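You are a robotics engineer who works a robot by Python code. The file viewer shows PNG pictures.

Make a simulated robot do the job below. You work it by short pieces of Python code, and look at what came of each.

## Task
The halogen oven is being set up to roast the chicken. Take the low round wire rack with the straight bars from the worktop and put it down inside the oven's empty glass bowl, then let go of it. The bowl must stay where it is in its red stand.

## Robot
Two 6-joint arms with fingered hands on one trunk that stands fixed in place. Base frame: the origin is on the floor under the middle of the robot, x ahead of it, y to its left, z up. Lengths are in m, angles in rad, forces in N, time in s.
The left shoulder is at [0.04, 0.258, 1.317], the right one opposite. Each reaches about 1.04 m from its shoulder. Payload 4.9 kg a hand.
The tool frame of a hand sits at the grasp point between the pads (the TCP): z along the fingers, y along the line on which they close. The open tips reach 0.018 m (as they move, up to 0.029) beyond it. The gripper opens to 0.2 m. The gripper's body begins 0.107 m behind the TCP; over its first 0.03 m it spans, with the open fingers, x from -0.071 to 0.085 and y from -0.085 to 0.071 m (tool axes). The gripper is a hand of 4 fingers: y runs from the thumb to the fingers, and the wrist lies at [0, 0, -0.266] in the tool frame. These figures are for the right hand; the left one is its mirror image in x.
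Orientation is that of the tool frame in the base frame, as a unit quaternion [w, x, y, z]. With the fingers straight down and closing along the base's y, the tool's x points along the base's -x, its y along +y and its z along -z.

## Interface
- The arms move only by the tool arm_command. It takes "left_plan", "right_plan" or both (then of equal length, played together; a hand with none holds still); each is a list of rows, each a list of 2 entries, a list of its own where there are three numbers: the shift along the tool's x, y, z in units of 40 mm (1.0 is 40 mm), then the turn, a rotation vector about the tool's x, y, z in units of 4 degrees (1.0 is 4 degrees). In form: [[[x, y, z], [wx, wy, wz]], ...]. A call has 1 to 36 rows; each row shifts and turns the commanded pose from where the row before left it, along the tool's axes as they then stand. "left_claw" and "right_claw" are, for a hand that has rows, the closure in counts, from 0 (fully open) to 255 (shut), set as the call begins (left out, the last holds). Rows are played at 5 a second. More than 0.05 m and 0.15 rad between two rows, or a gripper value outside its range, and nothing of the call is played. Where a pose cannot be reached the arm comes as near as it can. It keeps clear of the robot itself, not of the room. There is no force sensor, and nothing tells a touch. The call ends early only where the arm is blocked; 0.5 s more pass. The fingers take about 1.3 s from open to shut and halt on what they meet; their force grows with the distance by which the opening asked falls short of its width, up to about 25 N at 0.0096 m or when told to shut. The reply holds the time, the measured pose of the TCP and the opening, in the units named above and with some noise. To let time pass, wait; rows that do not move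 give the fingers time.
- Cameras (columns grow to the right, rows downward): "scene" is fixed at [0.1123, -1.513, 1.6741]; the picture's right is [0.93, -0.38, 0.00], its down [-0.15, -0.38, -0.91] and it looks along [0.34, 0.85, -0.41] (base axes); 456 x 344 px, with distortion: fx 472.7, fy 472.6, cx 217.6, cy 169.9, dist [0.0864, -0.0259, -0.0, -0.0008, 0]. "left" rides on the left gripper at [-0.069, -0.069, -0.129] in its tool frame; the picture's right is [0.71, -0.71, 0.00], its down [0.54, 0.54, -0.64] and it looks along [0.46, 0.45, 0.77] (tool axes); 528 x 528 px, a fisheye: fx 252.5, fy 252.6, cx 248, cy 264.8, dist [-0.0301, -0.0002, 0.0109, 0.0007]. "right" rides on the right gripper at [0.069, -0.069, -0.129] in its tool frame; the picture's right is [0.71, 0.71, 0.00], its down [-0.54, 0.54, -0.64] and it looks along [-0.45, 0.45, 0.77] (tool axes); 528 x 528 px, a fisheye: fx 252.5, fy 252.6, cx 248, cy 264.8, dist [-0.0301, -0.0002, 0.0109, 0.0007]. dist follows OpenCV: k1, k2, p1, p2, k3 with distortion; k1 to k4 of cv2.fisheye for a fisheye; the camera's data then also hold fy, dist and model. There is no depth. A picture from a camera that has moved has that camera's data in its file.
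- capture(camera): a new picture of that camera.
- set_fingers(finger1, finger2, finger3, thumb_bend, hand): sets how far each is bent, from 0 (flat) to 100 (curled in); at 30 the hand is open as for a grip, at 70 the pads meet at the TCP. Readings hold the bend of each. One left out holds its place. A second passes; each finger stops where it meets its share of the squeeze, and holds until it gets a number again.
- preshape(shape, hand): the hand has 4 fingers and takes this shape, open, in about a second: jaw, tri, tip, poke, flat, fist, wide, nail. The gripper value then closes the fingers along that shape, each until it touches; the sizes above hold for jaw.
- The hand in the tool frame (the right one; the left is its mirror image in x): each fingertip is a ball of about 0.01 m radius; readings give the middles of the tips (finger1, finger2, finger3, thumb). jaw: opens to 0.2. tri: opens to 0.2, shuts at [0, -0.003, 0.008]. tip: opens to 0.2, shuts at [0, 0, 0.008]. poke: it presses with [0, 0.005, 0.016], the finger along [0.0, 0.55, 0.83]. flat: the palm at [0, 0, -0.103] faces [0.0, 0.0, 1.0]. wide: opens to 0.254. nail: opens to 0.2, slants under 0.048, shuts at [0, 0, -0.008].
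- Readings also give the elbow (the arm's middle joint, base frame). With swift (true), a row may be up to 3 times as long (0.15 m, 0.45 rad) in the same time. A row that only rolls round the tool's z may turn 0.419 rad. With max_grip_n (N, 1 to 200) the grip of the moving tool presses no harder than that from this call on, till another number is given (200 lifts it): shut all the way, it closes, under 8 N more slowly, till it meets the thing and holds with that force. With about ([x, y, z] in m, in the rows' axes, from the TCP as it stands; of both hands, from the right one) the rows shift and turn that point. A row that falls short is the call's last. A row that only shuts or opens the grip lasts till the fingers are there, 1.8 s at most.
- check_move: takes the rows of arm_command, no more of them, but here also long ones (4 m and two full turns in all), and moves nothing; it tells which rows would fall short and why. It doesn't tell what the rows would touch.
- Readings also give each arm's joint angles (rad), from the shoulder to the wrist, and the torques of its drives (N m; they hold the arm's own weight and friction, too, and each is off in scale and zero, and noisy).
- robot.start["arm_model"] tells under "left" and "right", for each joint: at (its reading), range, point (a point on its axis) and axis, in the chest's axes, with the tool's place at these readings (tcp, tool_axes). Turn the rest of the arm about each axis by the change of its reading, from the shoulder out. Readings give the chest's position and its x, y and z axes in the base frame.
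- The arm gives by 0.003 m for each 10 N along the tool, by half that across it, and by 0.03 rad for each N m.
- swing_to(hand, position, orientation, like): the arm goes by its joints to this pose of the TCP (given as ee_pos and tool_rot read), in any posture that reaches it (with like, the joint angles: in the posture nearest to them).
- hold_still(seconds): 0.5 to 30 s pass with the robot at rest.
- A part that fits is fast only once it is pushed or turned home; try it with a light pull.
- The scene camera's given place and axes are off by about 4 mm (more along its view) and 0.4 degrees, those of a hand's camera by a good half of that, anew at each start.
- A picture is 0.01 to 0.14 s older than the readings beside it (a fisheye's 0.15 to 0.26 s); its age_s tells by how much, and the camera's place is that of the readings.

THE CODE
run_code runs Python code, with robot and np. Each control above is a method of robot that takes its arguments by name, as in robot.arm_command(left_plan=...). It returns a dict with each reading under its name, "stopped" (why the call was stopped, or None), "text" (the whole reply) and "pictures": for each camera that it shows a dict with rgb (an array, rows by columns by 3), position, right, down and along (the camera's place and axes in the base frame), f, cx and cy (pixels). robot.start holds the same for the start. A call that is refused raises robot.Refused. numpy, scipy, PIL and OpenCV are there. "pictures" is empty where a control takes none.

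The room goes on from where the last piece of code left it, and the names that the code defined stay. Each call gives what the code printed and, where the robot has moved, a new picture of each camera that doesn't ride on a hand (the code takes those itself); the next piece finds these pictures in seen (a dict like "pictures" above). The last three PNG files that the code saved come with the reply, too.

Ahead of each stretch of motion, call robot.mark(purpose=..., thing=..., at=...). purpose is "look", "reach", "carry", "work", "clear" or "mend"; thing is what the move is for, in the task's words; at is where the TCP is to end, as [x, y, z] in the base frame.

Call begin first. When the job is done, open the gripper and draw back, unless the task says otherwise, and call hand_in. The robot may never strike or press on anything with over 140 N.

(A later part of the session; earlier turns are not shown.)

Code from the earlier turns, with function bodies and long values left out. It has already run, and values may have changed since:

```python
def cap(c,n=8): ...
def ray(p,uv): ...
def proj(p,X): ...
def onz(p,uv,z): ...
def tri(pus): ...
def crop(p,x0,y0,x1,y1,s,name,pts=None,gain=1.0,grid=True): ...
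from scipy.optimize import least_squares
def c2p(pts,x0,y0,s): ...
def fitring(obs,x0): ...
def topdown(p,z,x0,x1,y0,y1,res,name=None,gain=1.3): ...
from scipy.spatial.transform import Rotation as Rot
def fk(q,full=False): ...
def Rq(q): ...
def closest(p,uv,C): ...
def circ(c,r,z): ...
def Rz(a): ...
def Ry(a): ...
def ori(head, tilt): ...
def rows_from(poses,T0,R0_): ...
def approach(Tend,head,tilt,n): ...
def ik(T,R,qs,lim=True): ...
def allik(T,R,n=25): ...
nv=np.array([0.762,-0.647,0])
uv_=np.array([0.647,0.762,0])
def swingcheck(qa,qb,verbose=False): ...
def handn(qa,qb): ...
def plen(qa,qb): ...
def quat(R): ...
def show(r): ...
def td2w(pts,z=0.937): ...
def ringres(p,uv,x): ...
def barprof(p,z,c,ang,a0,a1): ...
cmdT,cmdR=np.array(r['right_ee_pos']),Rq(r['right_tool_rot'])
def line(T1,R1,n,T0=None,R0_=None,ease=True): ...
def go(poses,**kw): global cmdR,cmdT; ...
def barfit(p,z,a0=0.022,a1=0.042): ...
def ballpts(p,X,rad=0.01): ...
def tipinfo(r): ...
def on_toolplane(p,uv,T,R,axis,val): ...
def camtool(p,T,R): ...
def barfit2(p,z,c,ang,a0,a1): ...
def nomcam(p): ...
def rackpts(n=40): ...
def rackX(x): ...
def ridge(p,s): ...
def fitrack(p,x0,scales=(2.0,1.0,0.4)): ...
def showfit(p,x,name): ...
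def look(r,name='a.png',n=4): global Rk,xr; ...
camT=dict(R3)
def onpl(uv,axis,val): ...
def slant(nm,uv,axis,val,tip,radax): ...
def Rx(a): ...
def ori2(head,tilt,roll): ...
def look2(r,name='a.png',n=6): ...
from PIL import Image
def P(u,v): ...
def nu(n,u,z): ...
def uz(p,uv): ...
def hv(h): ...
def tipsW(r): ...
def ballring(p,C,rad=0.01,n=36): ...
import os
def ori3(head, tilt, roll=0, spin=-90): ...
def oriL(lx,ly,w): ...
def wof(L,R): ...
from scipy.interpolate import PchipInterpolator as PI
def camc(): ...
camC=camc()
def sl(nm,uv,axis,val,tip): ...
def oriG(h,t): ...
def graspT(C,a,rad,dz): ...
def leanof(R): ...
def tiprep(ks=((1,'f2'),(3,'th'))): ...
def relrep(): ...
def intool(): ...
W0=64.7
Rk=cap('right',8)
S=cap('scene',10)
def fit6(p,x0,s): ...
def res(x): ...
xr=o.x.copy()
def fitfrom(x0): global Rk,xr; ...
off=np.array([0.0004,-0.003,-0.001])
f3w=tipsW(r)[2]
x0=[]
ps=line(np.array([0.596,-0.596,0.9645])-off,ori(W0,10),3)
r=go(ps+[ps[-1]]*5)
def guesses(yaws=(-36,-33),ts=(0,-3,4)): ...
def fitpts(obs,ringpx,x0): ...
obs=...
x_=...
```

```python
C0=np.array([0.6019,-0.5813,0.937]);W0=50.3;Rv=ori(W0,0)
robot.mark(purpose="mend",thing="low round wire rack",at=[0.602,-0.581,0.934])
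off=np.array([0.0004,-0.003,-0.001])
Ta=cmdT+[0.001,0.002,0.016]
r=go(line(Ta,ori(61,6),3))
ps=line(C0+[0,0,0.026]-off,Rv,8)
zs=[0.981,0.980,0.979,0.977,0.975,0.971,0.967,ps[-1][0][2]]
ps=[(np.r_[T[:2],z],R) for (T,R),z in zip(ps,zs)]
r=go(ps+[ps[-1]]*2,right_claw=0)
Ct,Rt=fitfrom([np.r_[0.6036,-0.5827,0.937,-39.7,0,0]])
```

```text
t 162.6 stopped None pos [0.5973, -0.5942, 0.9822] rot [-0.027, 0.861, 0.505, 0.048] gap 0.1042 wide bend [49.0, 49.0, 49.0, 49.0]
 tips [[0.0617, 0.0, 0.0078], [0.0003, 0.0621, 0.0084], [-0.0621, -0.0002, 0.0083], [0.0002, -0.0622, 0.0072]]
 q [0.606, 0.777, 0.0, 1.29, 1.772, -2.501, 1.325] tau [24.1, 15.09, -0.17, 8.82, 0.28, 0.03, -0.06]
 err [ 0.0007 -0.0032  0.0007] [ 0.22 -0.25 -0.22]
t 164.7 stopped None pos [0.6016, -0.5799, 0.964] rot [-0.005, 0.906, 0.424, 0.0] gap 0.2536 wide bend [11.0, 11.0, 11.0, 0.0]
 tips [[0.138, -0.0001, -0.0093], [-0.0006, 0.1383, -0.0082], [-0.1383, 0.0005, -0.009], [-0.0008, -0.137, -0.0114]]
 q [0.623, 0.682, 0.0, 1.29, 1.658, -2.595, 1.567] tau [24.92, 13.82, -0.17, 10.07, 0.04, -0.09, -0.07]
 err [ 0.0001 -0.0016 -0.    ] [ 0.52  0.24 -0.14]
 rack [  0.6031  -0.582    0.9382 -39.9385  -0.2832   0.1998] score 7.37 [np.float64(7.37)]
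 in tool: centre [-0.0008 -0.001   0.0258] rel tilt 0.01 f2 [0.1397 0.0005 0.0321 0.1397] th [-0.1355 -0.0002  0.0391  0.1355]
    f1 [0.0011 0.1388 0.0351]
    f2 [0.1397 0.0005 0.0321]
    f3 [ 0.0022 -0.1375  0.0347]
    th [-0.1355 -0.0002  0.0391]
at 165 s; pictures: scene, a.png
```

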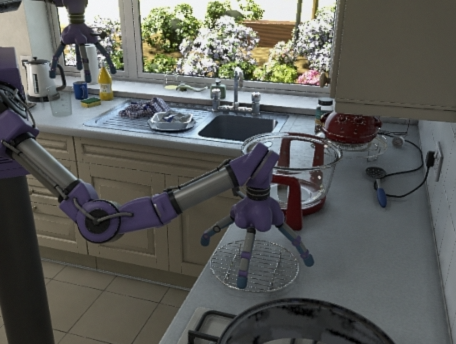

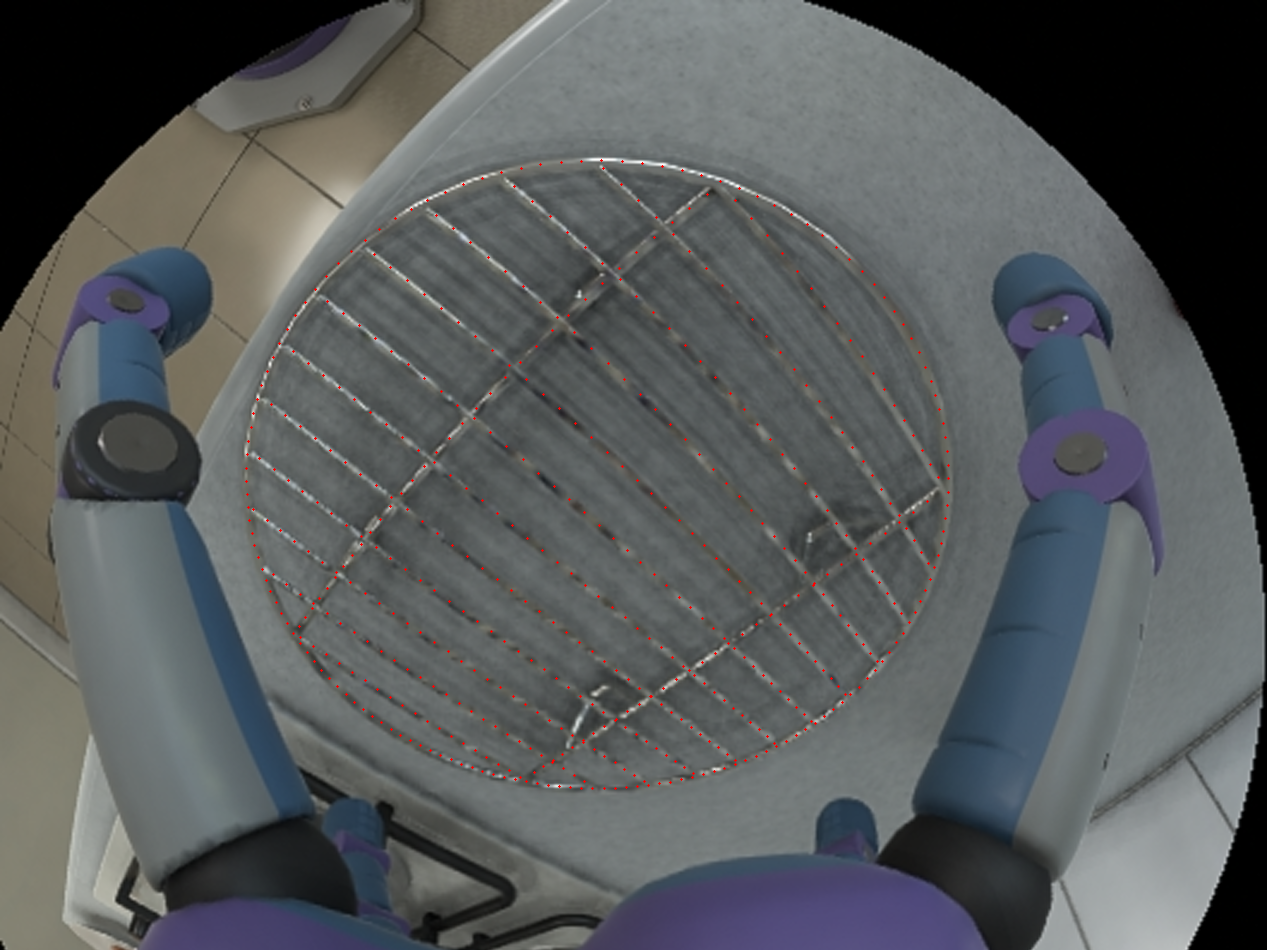

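```python
Rc=cmdR@Rot.from_euler('x',-0.65,degrees=True).as_matrix()
print('thumb z change',(Rc@[0,-0.13,0]-cmdR@[0,-0.13,0]).round(4))
Tc=cmdT+cmdR@np.array([-0.0008,-0.001,0])+[0,0,-0.0285]
ps=line(Tc,Rc,6)
r=go(ps+[ps[-1]]*2)
Ct,Rt=fitfrom([xr])
```

```text
thumb z change [ 0.     -0.     -0.0015]
t 166.4 stopped None pos [0.6015, -0.5813, 0.9363] rot [0.004, 0.905, 0.425, 0.003] gap 0.2536 wide bend [11.0, 11.0, 11.0, 0.0]
 tips [[0.138, -0.0001, -0.0093], [-0.0006, 0.1383, -0.0082], [-0.1383, 0.0005, -0.009], [-0.0008, -0.137, -0.0114]]
 q [0.578, 0.674, 0.0, 1.292, 1.546, -2.468, 1.468] tau [23.99, 14.39, -0.17, 10.13, 0.06, 0.0, -0.01]
 err [ 0.0013 -0.003   0.0008] [ 0.15 -0.01  0.01]
 rack [  0.6029  -0.5824   0.9379 -39.7501  -0.5345   0.2225] score 7.1 [np.float64(7.1)]
 in tool: centre [-0.0012 -0.0008 -0.0019] rel tilt -0.15 f2 [0.1391 0.0007 0.0063 0.1391] th [-0.1362  0.0003  0.0096  0.1362]
    f1 [0.0006 0.1392 0.0071]
    f2 [0.1391 0.0007 0.0063]
    f3 [ 0.0014 -0.1371  0.0075]
    th [-0.1362  0.0003  0.0096]
at 166 s; pictures: scene, a.png
```

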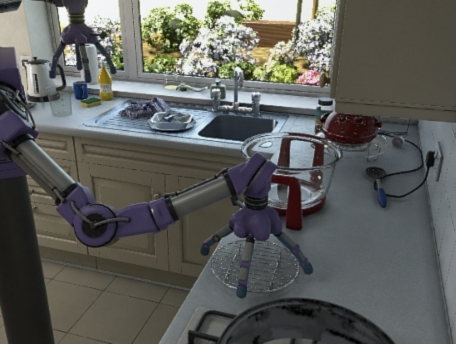

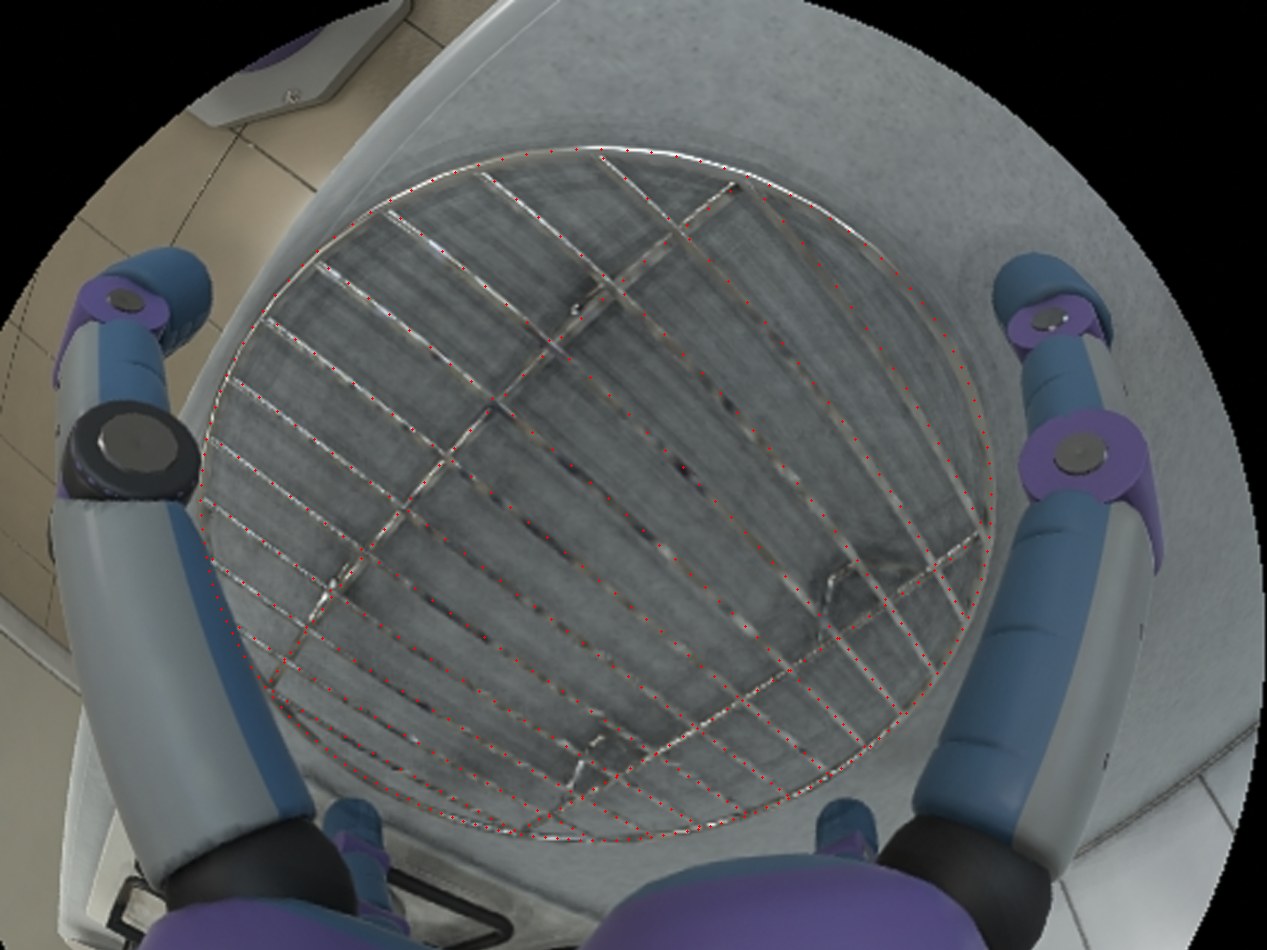

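```python
ps=[(cmdT+[0,0,-0.0017],cmdR)]*7
r=go(ps,right_claw=38,max_grip_n=25)
Ct,Rt=fitfrom([xr]);Ct0,Rt0=Ct.copy(),Rt.copy()
```

```text
t 167.9 stopped None pos [0.6015, -0.5817, 0.9358] rot [0.006, 0.906, 0.423, 0.003] gap 0.2329 wide bend [21.0, 21.0, 20.0, 17.0]
 tips [[0.1234, -0.0003, -0.0019], [-0.0001, 0.1243, -0.0009], [-0.1251, 0.0, -0.0024], [-0.0005, -0.1248, -0.0028]]
 q [0.574, 0.674, 0.0, 1.295, 1.539, -2.463, 1.466] tau [22.92, 12.85, 0.05, 8.62, 0.13, -0.12, -0.13]
 err [ 0.0013 -0.0034  0.002 ] [-0.06 -0.1  -0.25]
 rack [  0.6023  -0.5816   0.9377 -39.4773  -0.582    0.0878] score 6.57 [np.float64(6.57)]
 in tool: centre [-0.0005 -0.0011 -0.0022] rel tilt -0.14 f2 [ 0.1254 -0.0005 -0.0009  0.1254] th [-0.1237  0.0009  0.0003  0.1237]
    f1 [ 0.0016  0.1239 -0.0006]
    f2 [ 0.1254 -0.0005 -0.0009]
    f3 [ 0.0002 -0.1246  0.0005]
    th [-0.1237  0.0009  0.0003]
at 168 s; pictures: scene, a.png
```

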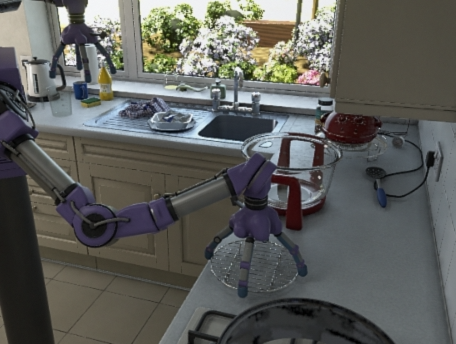

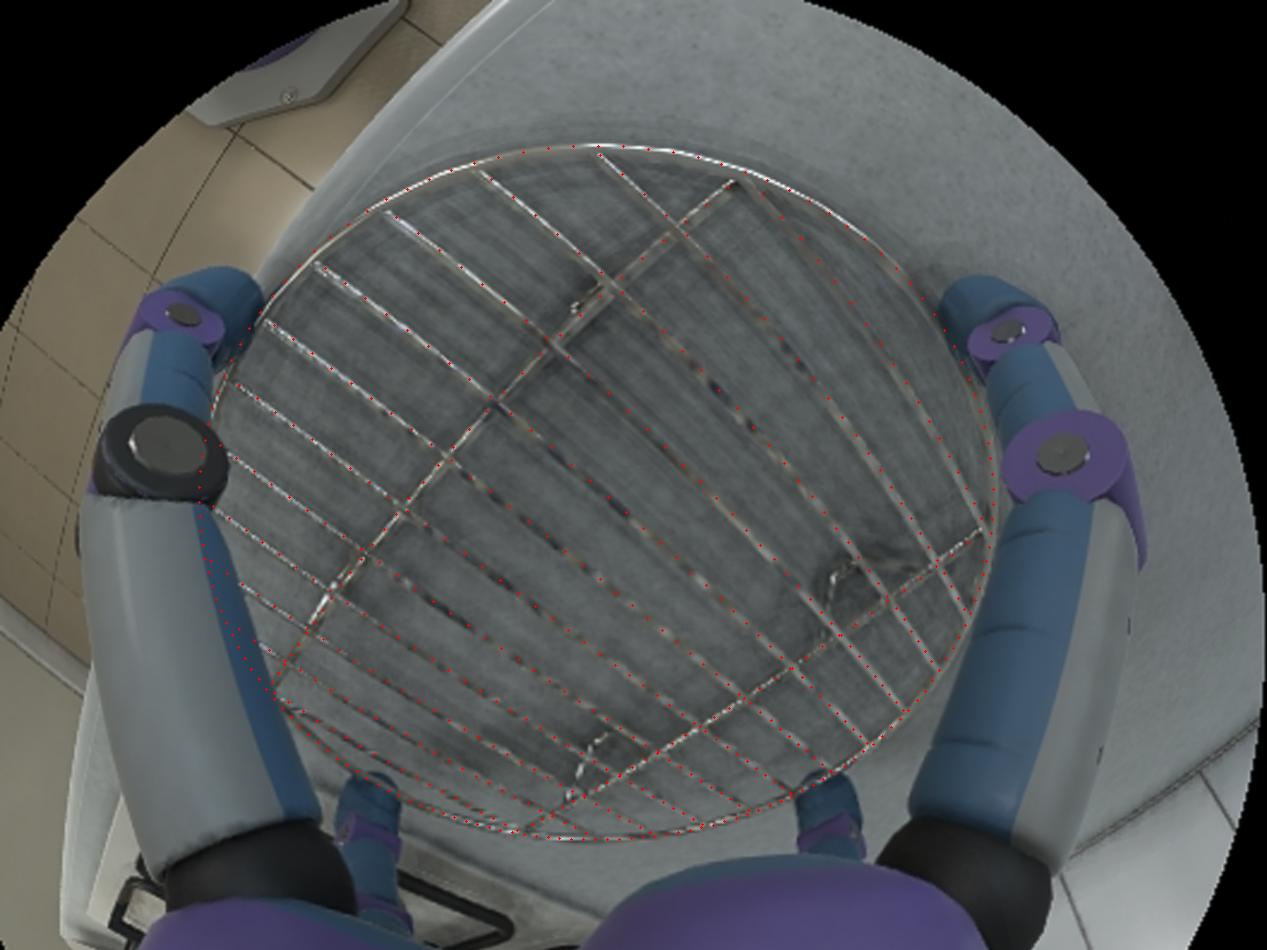

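```python
robot.mark(purpose="carry",thing="low round wire rack",at=[0.90,-0.254,1.0])
ps=line(cmdT+[0,0,0.013],cmdR,6)
r=go(ps+[ps[-1]]*2)
Ct,Rt=fitfrom([xr+[0,0,0.010,0,0,0],xr]);print((Ct-Ct0).round(4))
```

```text
t 169.7 stopped None pos [0.6014, -0.58, 0.9482] rot [0.005, 0.905, 0.425, 0.002] gap 0.2317 wide bend [21.0, 21.0, 20.0, 17.0]
 tips [[0.1234, -0.0003, -0.0019], [-0.0002, 0.1231, -0.001], [-0.1251, 0.0, -0.0024], [-0.0001, -0.1251, -0.002]]
 q [0.588, 0.681, 0.0, 1.304, 1.588, -2.513, 1.508] tau [25.78, 13.8, -0.21, 9.95, -0.02, -0.02, -0.07]
 err [ 0.0012 -0.0017  0.0014] [-0.01  0.05  0.01]
 rack [  0.6031  -0.5824   0.9502 -39.2757  -0.1242   1.8009] score 4.24 [np.float64(4.24), np.float64(4.24)]
 in tool: centre [-0.0004 -0.0008 -0.0013] rel tilt -1.85 f2 [ 0.1239 -0.0008  0.0008  0.1239] th [-0.1243  0.0013 -0.0003  0.1243]
    f1 [ 0.0015  0.1237 -0.0034]
    f2 [ 0.1239 -0.0008  0.0008]
    f3 [-0.0002 -0.1246  0.0052]
    th [-0.1243  0.0013 -0.0003]
[0.0001 0.0002 0.0009]
at 170 s; pictures: scene, a.png
```

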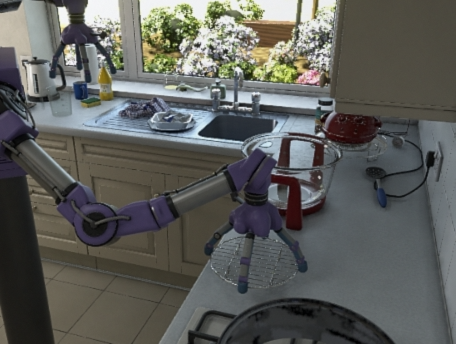

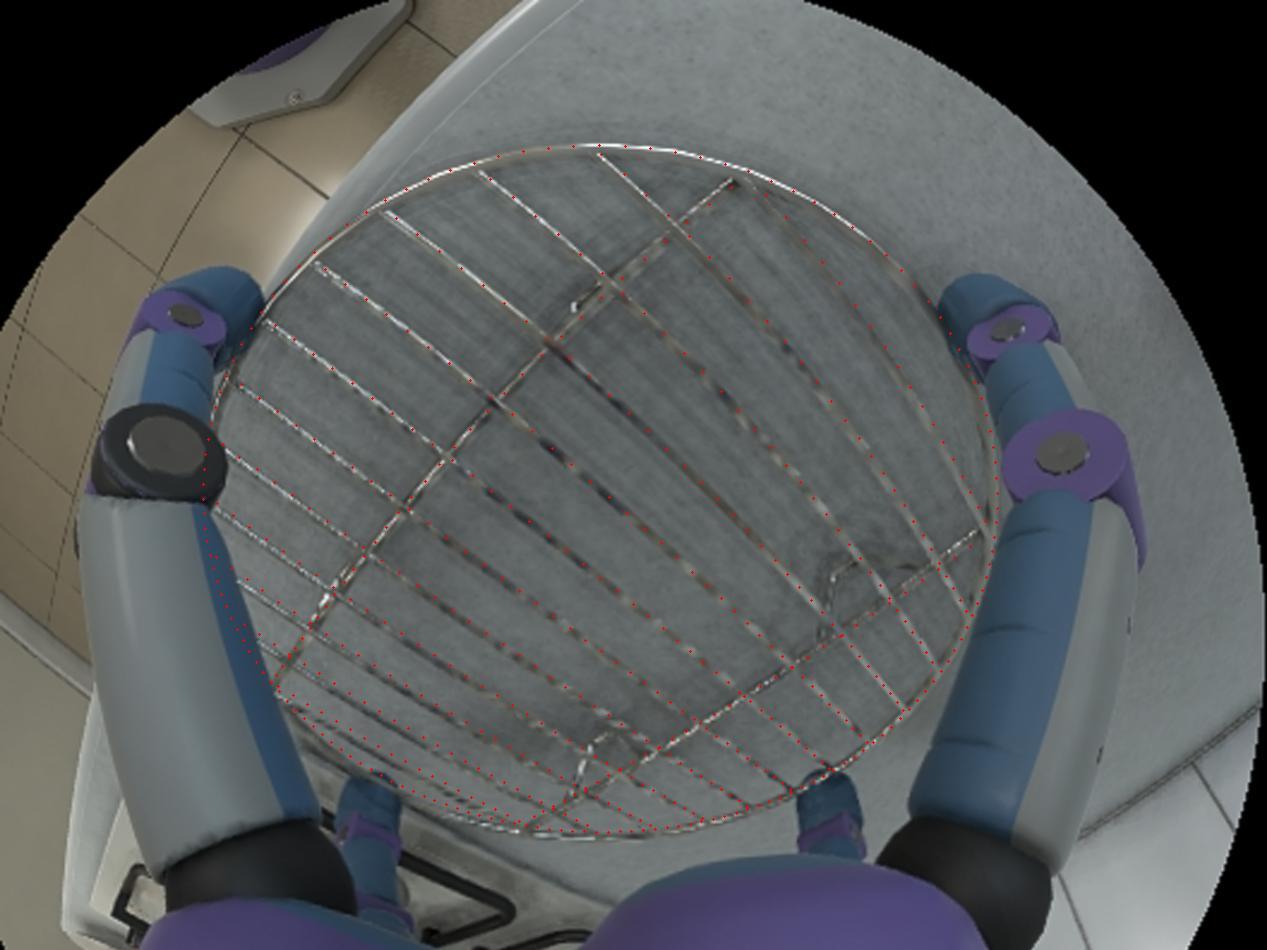

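```python
Ra=Rk;Tl=cmdT.copy();Rl=cmdR.copy()
ps=line(cmdT+[0.004,0.004,0.032],oriL(3,1,50)@Rot.from_euler('x',-0.65,degrees=True).as_matrix(),8)
r=go(ps+[ps[-1]]*2)
Rk=cap('right',8)
def quad(pa,pb,name):
    rows=[]
    for p in (pa,pb):
        ims=[]
        for x0,y0 in ((85,105),(375,105),(130,305),(315,305)):
            crop(p,x0,y0,x0+56,y0+52,7,'t.png',gain=1.6);ims.append(np.array(Image.open('t.png')))
        rows.append(np.hstack(ims))
    os.remove('t.png');Image.fromarray(np.vstack(rows)).save(name)
quad(Ra,Rk,'b.png')
Image.fromarray(Rk['rgb']).resize((1056,1056),Image.LANCZOS).save('a.png')
```

```text
t 171.8 stopped None pos [0.6051, -0.5762, 0.9774] rot [0.009, 0.907, 0.42, 0.029] gap 0.2313 wide bend [21.0, 21.0, 20.0, 17.0]
 tips [[0.1244, 0.0004, -0.0005], [-0.0005, 0.1239, -0.0009], [-0.1251, 0.0, -0.0024], [-0.0001, -0.1251, -0.002]]
 q [0.592, 0.719, 0.0, 1.363, 1.669, -2.527, 1.566] tau [24.61, 15.17, -0.09, 9.57, 0.14, 0.11, -0.08]
 err [ 0.0009 -0.0019 -0.0014] [-0.1   0.05 -0.29]
at 172 s; pictures: scene, b.png, a.png
```

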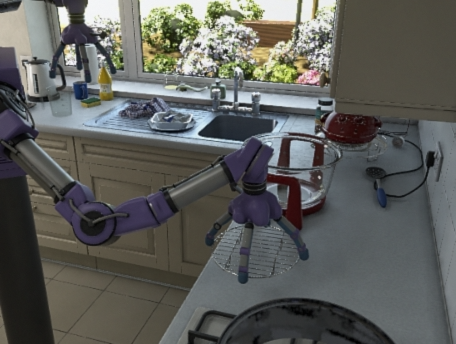

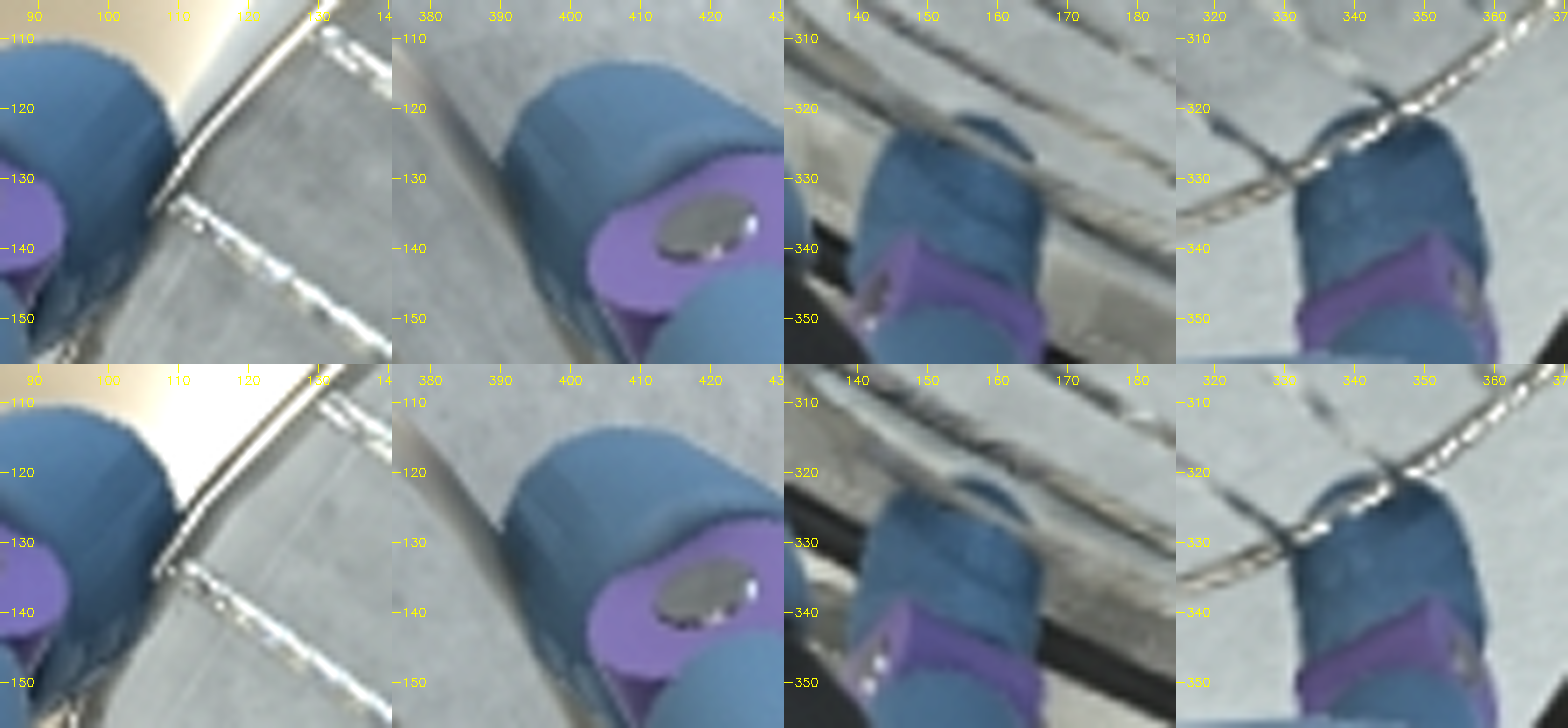

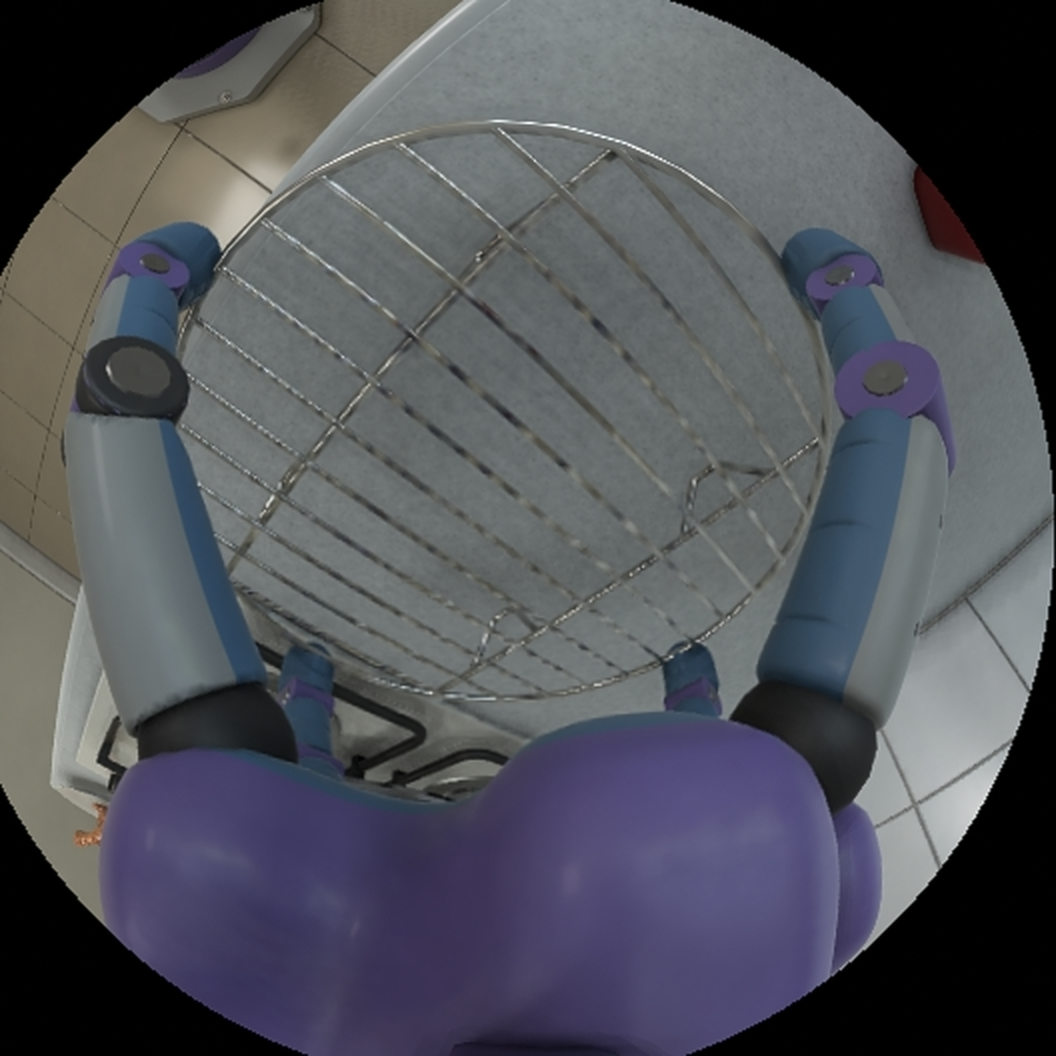

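```python
d=ray(S,[323,80])[0];o_=S['position']
for n_ in (0.94,0.96):
    t=(n_-o_[:2]@nv[:2])/(d[:2]@nv[:2]);K=o_+t*d;print('knob',K.round(3),'u',(K[:2]@uv_[:2]).round(3))
L0=leanof(cmdR);w0=wof(L0,cmdR);print(L0,w0)
wp=np.array([np.r_[cmdT,L0,w0],[0.612,-0.565,1.05,8,1,50],[0.636,-0.538,1.12,13,1,49],[0.69,-0.478,1.17,17,1,48],[0.77,-0.388,1.19,19,0,46.5],[0.85,-0.298,1.192,21.5,0,45.5],[0.896,-0.251,1.186,24,0,45]])
sl_=np.r_[0,np.cumsum(np.linalg.norm(np.diff(wp[:,:3],axis=0),axis=1))]
F=PI(sl_,wp);N=32
tt=np.arange(1,N+1)/N;s=0.3*tt+0.7*(3*tt**2-2*tt**3)
path=[(v[:3],oriL(*v[3:])) for v in F(s*sl_[-1])]
BC=np.array([0.891,-0.254])
ang=np.linspace(0,2*np.pi,48,endpoint=False)
body=np.vstack([np.c_[0.117*np.cos(ang),0.117*np.sin(ang),0*ang],[[a*0.06,b*0.06,0.026] for a in(-1,1) for b in(-1,1)],[[0.137*np.cos(a),0.137*np.sin(a),0.008] for a in np.arange(4)*np.pi/2]])
q=np.array(r['right_joint angles'])
for i,(T,R) in enumerate(path):
    q,e=ik(T,R,q);X=T+body@R.T;near=np.linalg.norm(X[:,:2]-BC,axis=1)<0.245
    if i%3==1 or e>1e-4: print(i+1,T.round(3),q.round(2),round(e,4),'lowest near bowl/handle',X[near,2].min().round(3) if near.any() else None)
print(robot.check_move(right_plan=rows_from(path,cmdT,cmdR))['text'][:400])
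```

```text
knob [ 0.869 -0.43   1.369] u 0.235
knob [ 0.747 -0.604  1.418] u 0.023
[3.4979435  0.58183261] 49.98471116170844
2 [ 0.605 -0.573  0.994] [ 0.59  0.74  0.    1.4   1.73 -2.56  1.61] 0.0 lowest near bowl/handle None
5 [ 0.609 -0.569  1.03 ] [ 0.62  0.76  0.    1.44  1.82 -2.62  1.69] 0.0 lowest near bowl/handle None
8 [ 0.619 -0.557  1.079] [ 0.69  0.76  0.    1.48  1.92 -2.73  1.82] 0.0 lowest near bowl/handle None
11 [ 0.641 -0.532  1.128] [ 0.79  0.7   0.    1.5   2.   -2.86  1.98] 0.0023 lowest near bowl/handle 1.143
12 [ 0.653 -0.519  1.142] [ 0.82  0.67  0.    1.5   1.97 -2.86  1.98] 0.0061 lowest near bowl/handle 1.159
13 [ 0.666 -0.505  1.155] [ 0.85  0.62  0.    1.49  1.92 -2.86  1.99] 0.0094 lowest near bowl/handle 1.163
14 [ 0.681 -0.489  1.165] [ 0.89  0.57  0.    1.47  1.86 -2.86  1.98] 0.0115 lowest near bowl/handle 1.17
15 [ 0.695 -0.473  1.172] [ 0.93  0.51  0.    1.44  1.8  -2.86  1.98] 0.0117 lowest near bowl/handle 1.147
16 [ 0.71  -0.456  1.178] [ 0.97  0.45  0.    1.4   1.73 -2.86  1.97] 0.0105 lowest near bowl/handle 1.153
17 [ 0.725 -0.439  1.182] [ 1.01  0.39  0.    1.36  1.65 -2.86  1.96] 0.0075 lowest near bowl/handle 1.157
18 [ 0.74  -0.421  1.186] [ 1.05  0.33  0.    1.32  1.58 -2.86  1.96] 0.0024 lowest near bowl/handle 1.161
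20 [ 0.771 -0.387  1.19 ] [ 1.11  0.24  0.    1.23  1.35 -2.71  1.83] 0.0 lowest near bowl/handle 1.138
23 [ 0.813 -0.339  1.192] [ 1.19  0.14  0.    1.07  1.06 -2.48  1.67] 0.0 lowest near bowl/handle 1.138
26 [ 0.849 -0.299  1.192] [ 1.28  0.06  0.    0.9   0.86 -2.27  1.56] 0.0 lowest near bowl/handle 1.137
29 [ 0.878 -0.269  1.189] [ 1.35  0.01  0.    0.73  0.71 -2.08  1.48] 0.0 lowest near bowl/handle 1.132
32 [ 0.896 -0.251  1.186] [ 1.41 -0.01  0.    0.61  0.63 -1.95  1.43] 0.0 lowest near bowl/handle 1.128
right hand would fall short: row 12, 14 (row 12: joint 5 at its end (1 is at the shoulder); short by 0.012 m and 0.0 rad; another posture of the arm reaches the last pose)
right fingertips at the last pose, as now bent (base frame): [[0.978, -0.168, 1.224], [0.977, -0.343, 1.223], [0.816, -0.343, 1.153], [0.816, -0.166, 1.154]]
at 172 s; pictures: scene
```

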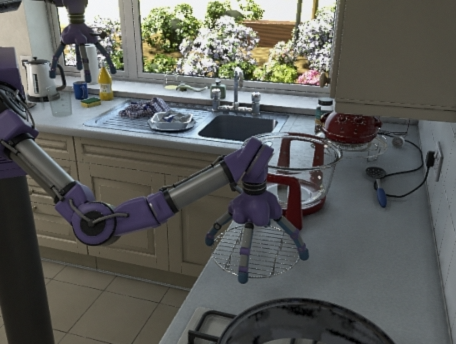

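```python
wp=np.array([np.r_[cmdT,L0,w0],[0.614,-0.566,1.05,11,2,50],[0.641,-0.541,1.118,20,3,49],[0.697,-0.482,1.165,26,3,48],[0.775,-0.392,1.187,25.5,1.5,46.5],[0.85,-0.299,1.192,24.5,0,45.5],[0.896,-0.251,1.188,24,0,45]])
sl_=np.r_[0,np.cumsum(np.linalg.norm(np.diff(wp[:,:3],axis=0),axis=1))]
F=PI(sl_,wp);path=[(v[:3],oriL(*v[3:])) for v in F(s*sl_[-1])]
q=np.array(r['right_joint angles'])
for i,(T,R) in enumerate(path):
    q,e=ik(T,R,q);X=T+body@R.T;near=np.linalg.norm(X[:,:2]-BC,axis=1)<0.245
    if i%3==1 or e>1e-4: print(i+1,T.round(3),q.round(2),round(e,4),'lowest near bowl/handle',X[near,2].min().round(3) if near.any() else None)
print(robot.check_move(right_plan=rows_from(path,cmdT,cmdR))['text'][:400])
```

```text
2 [ 0.605 -0.574  0.994] [ 0.58  0.75  0.    1.4   1.72 -2.53  1.6 ] 0.0 lowest near bowl/handle None
5 [ 0.61  -0.569  1.03 ] [ 0.59  0.79  0.    1.46  1.79 -2.52  1.63] 0.0 lowest near bowl/handle None
8 [ 0.622 -0.559  1.078] [ 0.62  0.83  0.    1.53  1.82 -2.46  1.65] 0.0 lowest near bowl/handle None
11 [ 0.647 -0.535  1.126] [ 0.69  0.8   0.    1.58  1.79 -2.43  1.68] 0.0 lowest near bowl/handle 1.156
14 [ 0.688 -0.492  1.16 ] [ 0.8   0.65  0.    1.57  1.67 -2.48  1.73] 0.0 lowest near bowl/handle 1.164
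17 [ 0.732 -0.442  1.178] [ 0.93  0.45  0.    1.47  1.52 -2.57  1.76] 0.0 lowest near bowl/handle 1.155
20 [ 0.776 -0.39   1.187] [ 1.04  0.28  0.    1.34  1.27 -2.52  1.7 ] 0.0 lowest near bowl/handle 1.127
23 [ 0.816 -0.341  1.191] [ 1.13  0.15  0.    1.18  1.04 -2.39  1.62] 0.0 lowest near bowl/handle 1.131
26 [ 0.85  -0.299  1.192] [ 1.23  0.07  0.    0.99  0.85 -2.24  1.54] 0.0 lowest near bowl/handle 1.133
29 [ 0.878 -0.269  1.19 ] [ 1.32  0.02  0.    0.78  0.71 -2.08  1.48] 0.0 lowest near bowl/handle 1.132
32 [ 0.896 -0.251  1.188] [ 1.41 -0.01  0.    0.6   0.63 -1.95  1.43] 0.0 lowest near bowl/handle 1.13
every row is in reach
right fingertips at the last pose, as now bent (base frame): [[0.978, -0.167, 1.226], [0.977, -0.343, 1.225], [0.816, -0.343, 1.155], [0.816, -0.166, 1.156]]
at 172 s; pictures: scene
```

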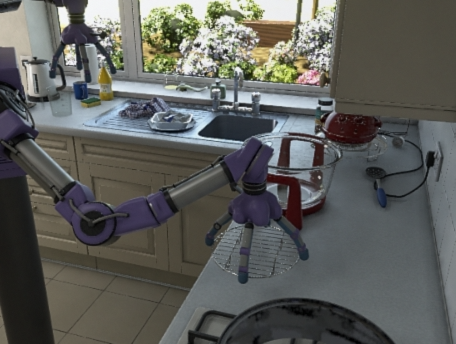

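```python
r=go(path+[path[-1]]*2)
Rk=cap('right',16);Rh=Rk
quad(Ra,Rk,'b.png')
Image.fromarray(Rk['rgb']).resize((1320,1320),Image.LANCZOS).crop((0,0,1320,1100)).save('a.png')
S=cap('scene',10);S['cx']-=1.2
crop(S,215,60,375,240,6,'c.png',gain=1.3)
```

```text
t 178.7 stopped None pos [0.8974, -0.2542, 1.1904] rot [0.081, 0.905, 0.372, 0.192] gap 0.212 wide bend [25.0, 25.0, 25.0, 24.0]
 tips [[0.1172, -0.0002, 0.0041], [0.0001, 0.1175, 0.0035], [-0.1178, -0.0005, 0.0037], [-0.0004, -0.1179, 0.0049]]
 q [1.436, -0.005, 0.0, 0.56, 0.614, -1.922, 1.414] tau [37.13, -1.09, -0.12, 12.32, 0.13, 0.38, 0.0]
 err [ 0.0014 -0.0032  0.0024] [-0.09 -0.05 -0.33]
at 179 s; pictures: scene, b.png, a.png, c.png
```

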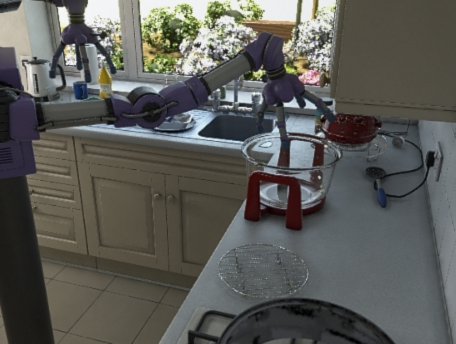

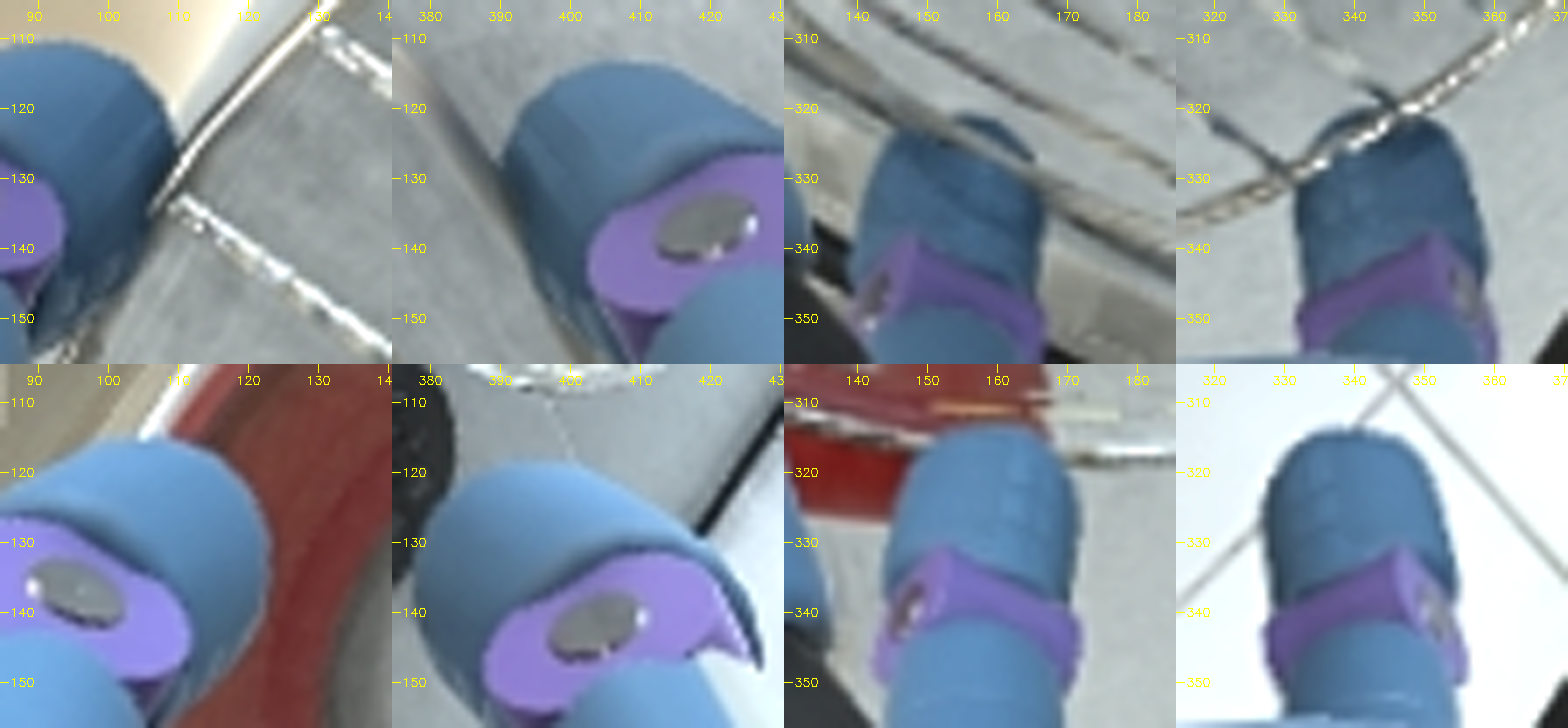

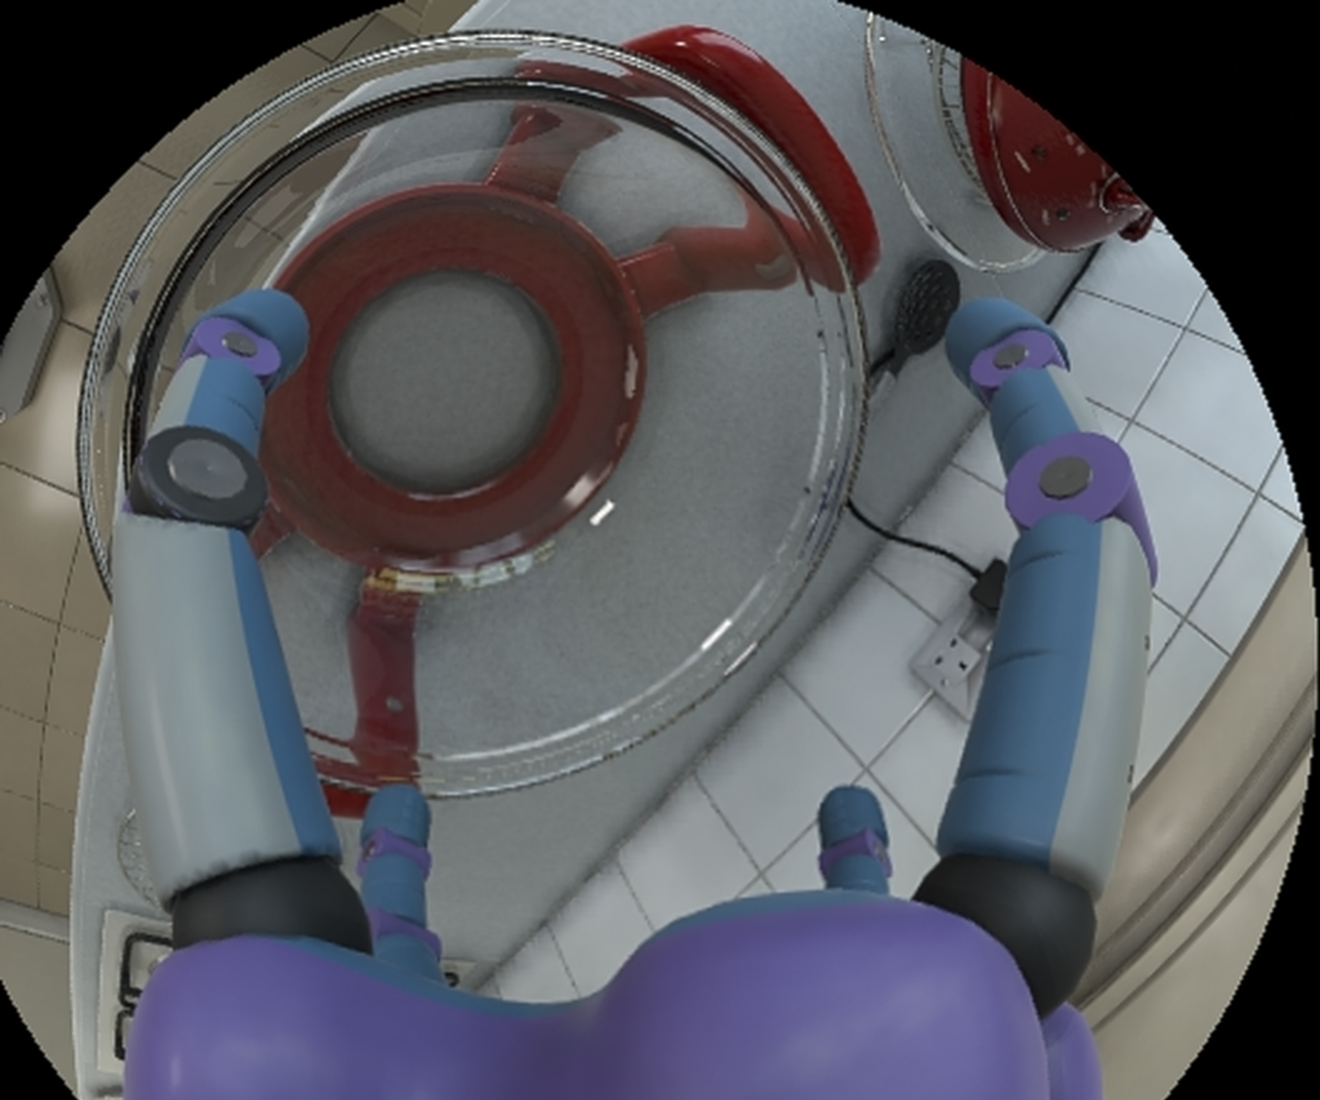

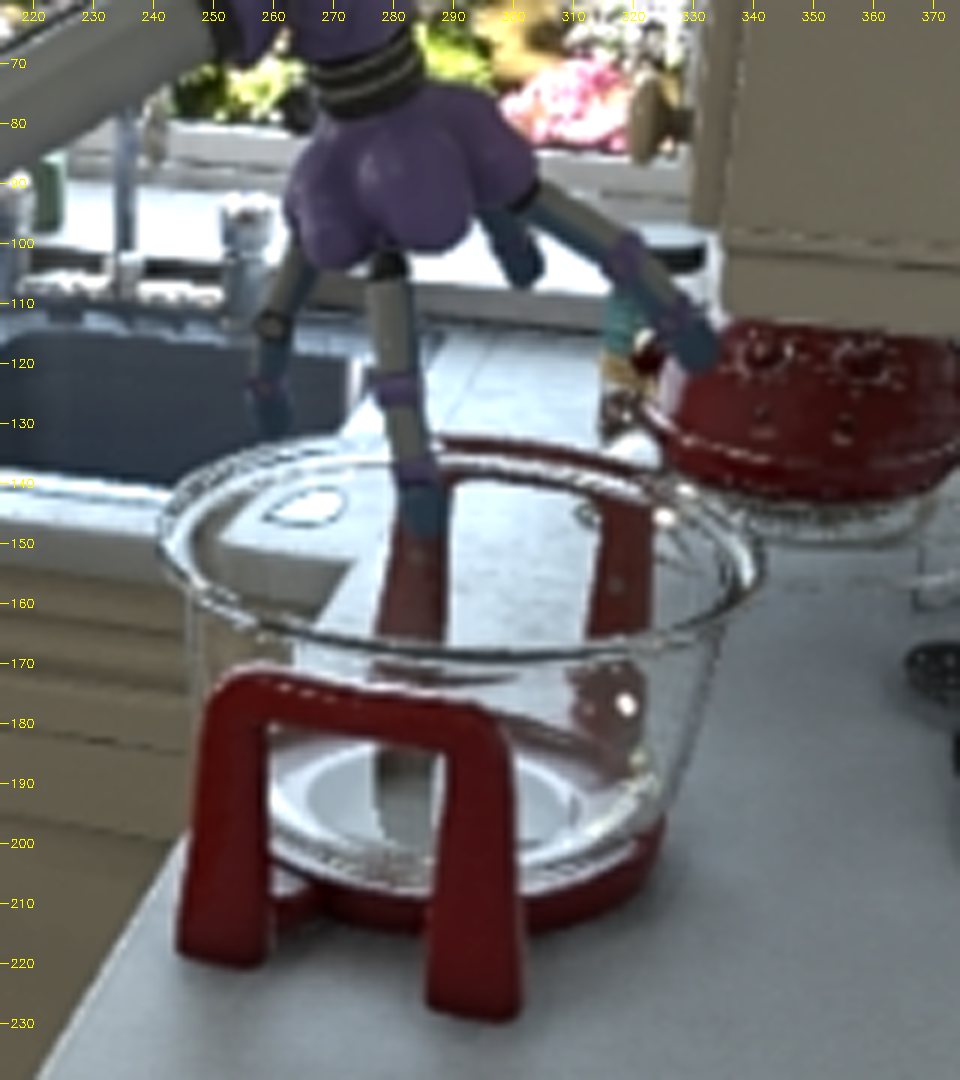

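```python
def corr(p):
    # picture with the hand camera's mount offset taken out
    A=np.stack([p['right'],p['down'],p['along']],1);B=np.stack([camT['right'],camT['down'],camT['along']],1)
    q_=dict(p);q_['position']=p['position']+A@B.T@(camC['position']-camT['position']);return q_
Rhc=corr(Rh)
def Q(u,v): return [u/2.5-.5,v/2.5-.5]
outer=[Q(500,30),Q(380,45),Q(250,110),Q(150,220),Q(80,420),Q(85,530),Q(620,50),Q(760,135),Q(845,255),Q(873,400),Q(855,500),Q(790,610),Q(700,708),Q(580,775),Q(450,798)]
def cfit(p,px,z):
    X=onz(p,px,z)[:,:2];o=least_squares(lambda c:np.linalg.norm(X-c[:2],axis=1)-c[2],[0.89,-0.254,0.15],loss='soft_l1',f_scale=0.001);return o.x.round(4),o.fun.std().round(4)
for z in (1.09,1.095,1.10,1.105): print('outer',z,cfit(Rhc,outer,z))
hole=[Q(445,268),Q(380,290),Q(331,380),Q(360,465),Q(430,496),Q(520,470),Q(562,380),Q(530,300)]
ringo=[Q(470,184),Q(370,205),Q(570,208),Q(630,280),Q(648,360),Q(615,470),Q(520,552),Q(420,568),Q(330,552),Q(290,262)]
for z in (0.915,0.93,0.945): print('stand hole',z,cfit(Rhc,hole,z),'ring',cfit(Rhc,ringo,z))
crop(Rh,20,0,360,330,4,'a.png',[((255,0,0),proj(Rhc,circ([0.891,-0.254],0.164,1.10))),((0,255,0),proj(Rhc,circ([0.891,-0.254],0.146,1.10))),((0,255,255),proj(Rhc,circ([0.891,-0.254],0.126,0.963)))],gain=1.3)
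crop(S,205,225,325,310,9,'c.png',gain=1.4)
```

```text
outer 1.09 (array([ 0.9041, -0.2545,  0.1751]), np.float64(0.0018))
outer 1.095 (array([ 0.9028, -0.2522,  0.1711]), np.float64(0.0018))
outer 1.1 (array([ 0.9014, -0.2499,  0.167 ]), np.float64(0.0017))
outer 1.105 (array([ 0.9001, -0.2476,  0.163 ]), np.float64(0.0017))
stand hole 0.915 (array([ 0.9027, -0.2513,  0.0761]), np.float64(0.0019)) ring (array([ 0.9061, -0.2536,  0.1346]), np.float64(0.002))
stand hole 0.93 (array([ 0.9005, -0.2476,  0.0732]), np.float64(0.0018)) ring (array([ 0.9038, -0.2498,  0.1294]), np.float64(0.0019))
stand hole 0.945 (array([ 0.8983, -0.244 ,  0.0703]), np.float64(0.0017)) ring (array([ 0.9015, -0.2461,  0.1243]), np.float64(0.0018))
at 179 s; pictures: a.png, c.png
```

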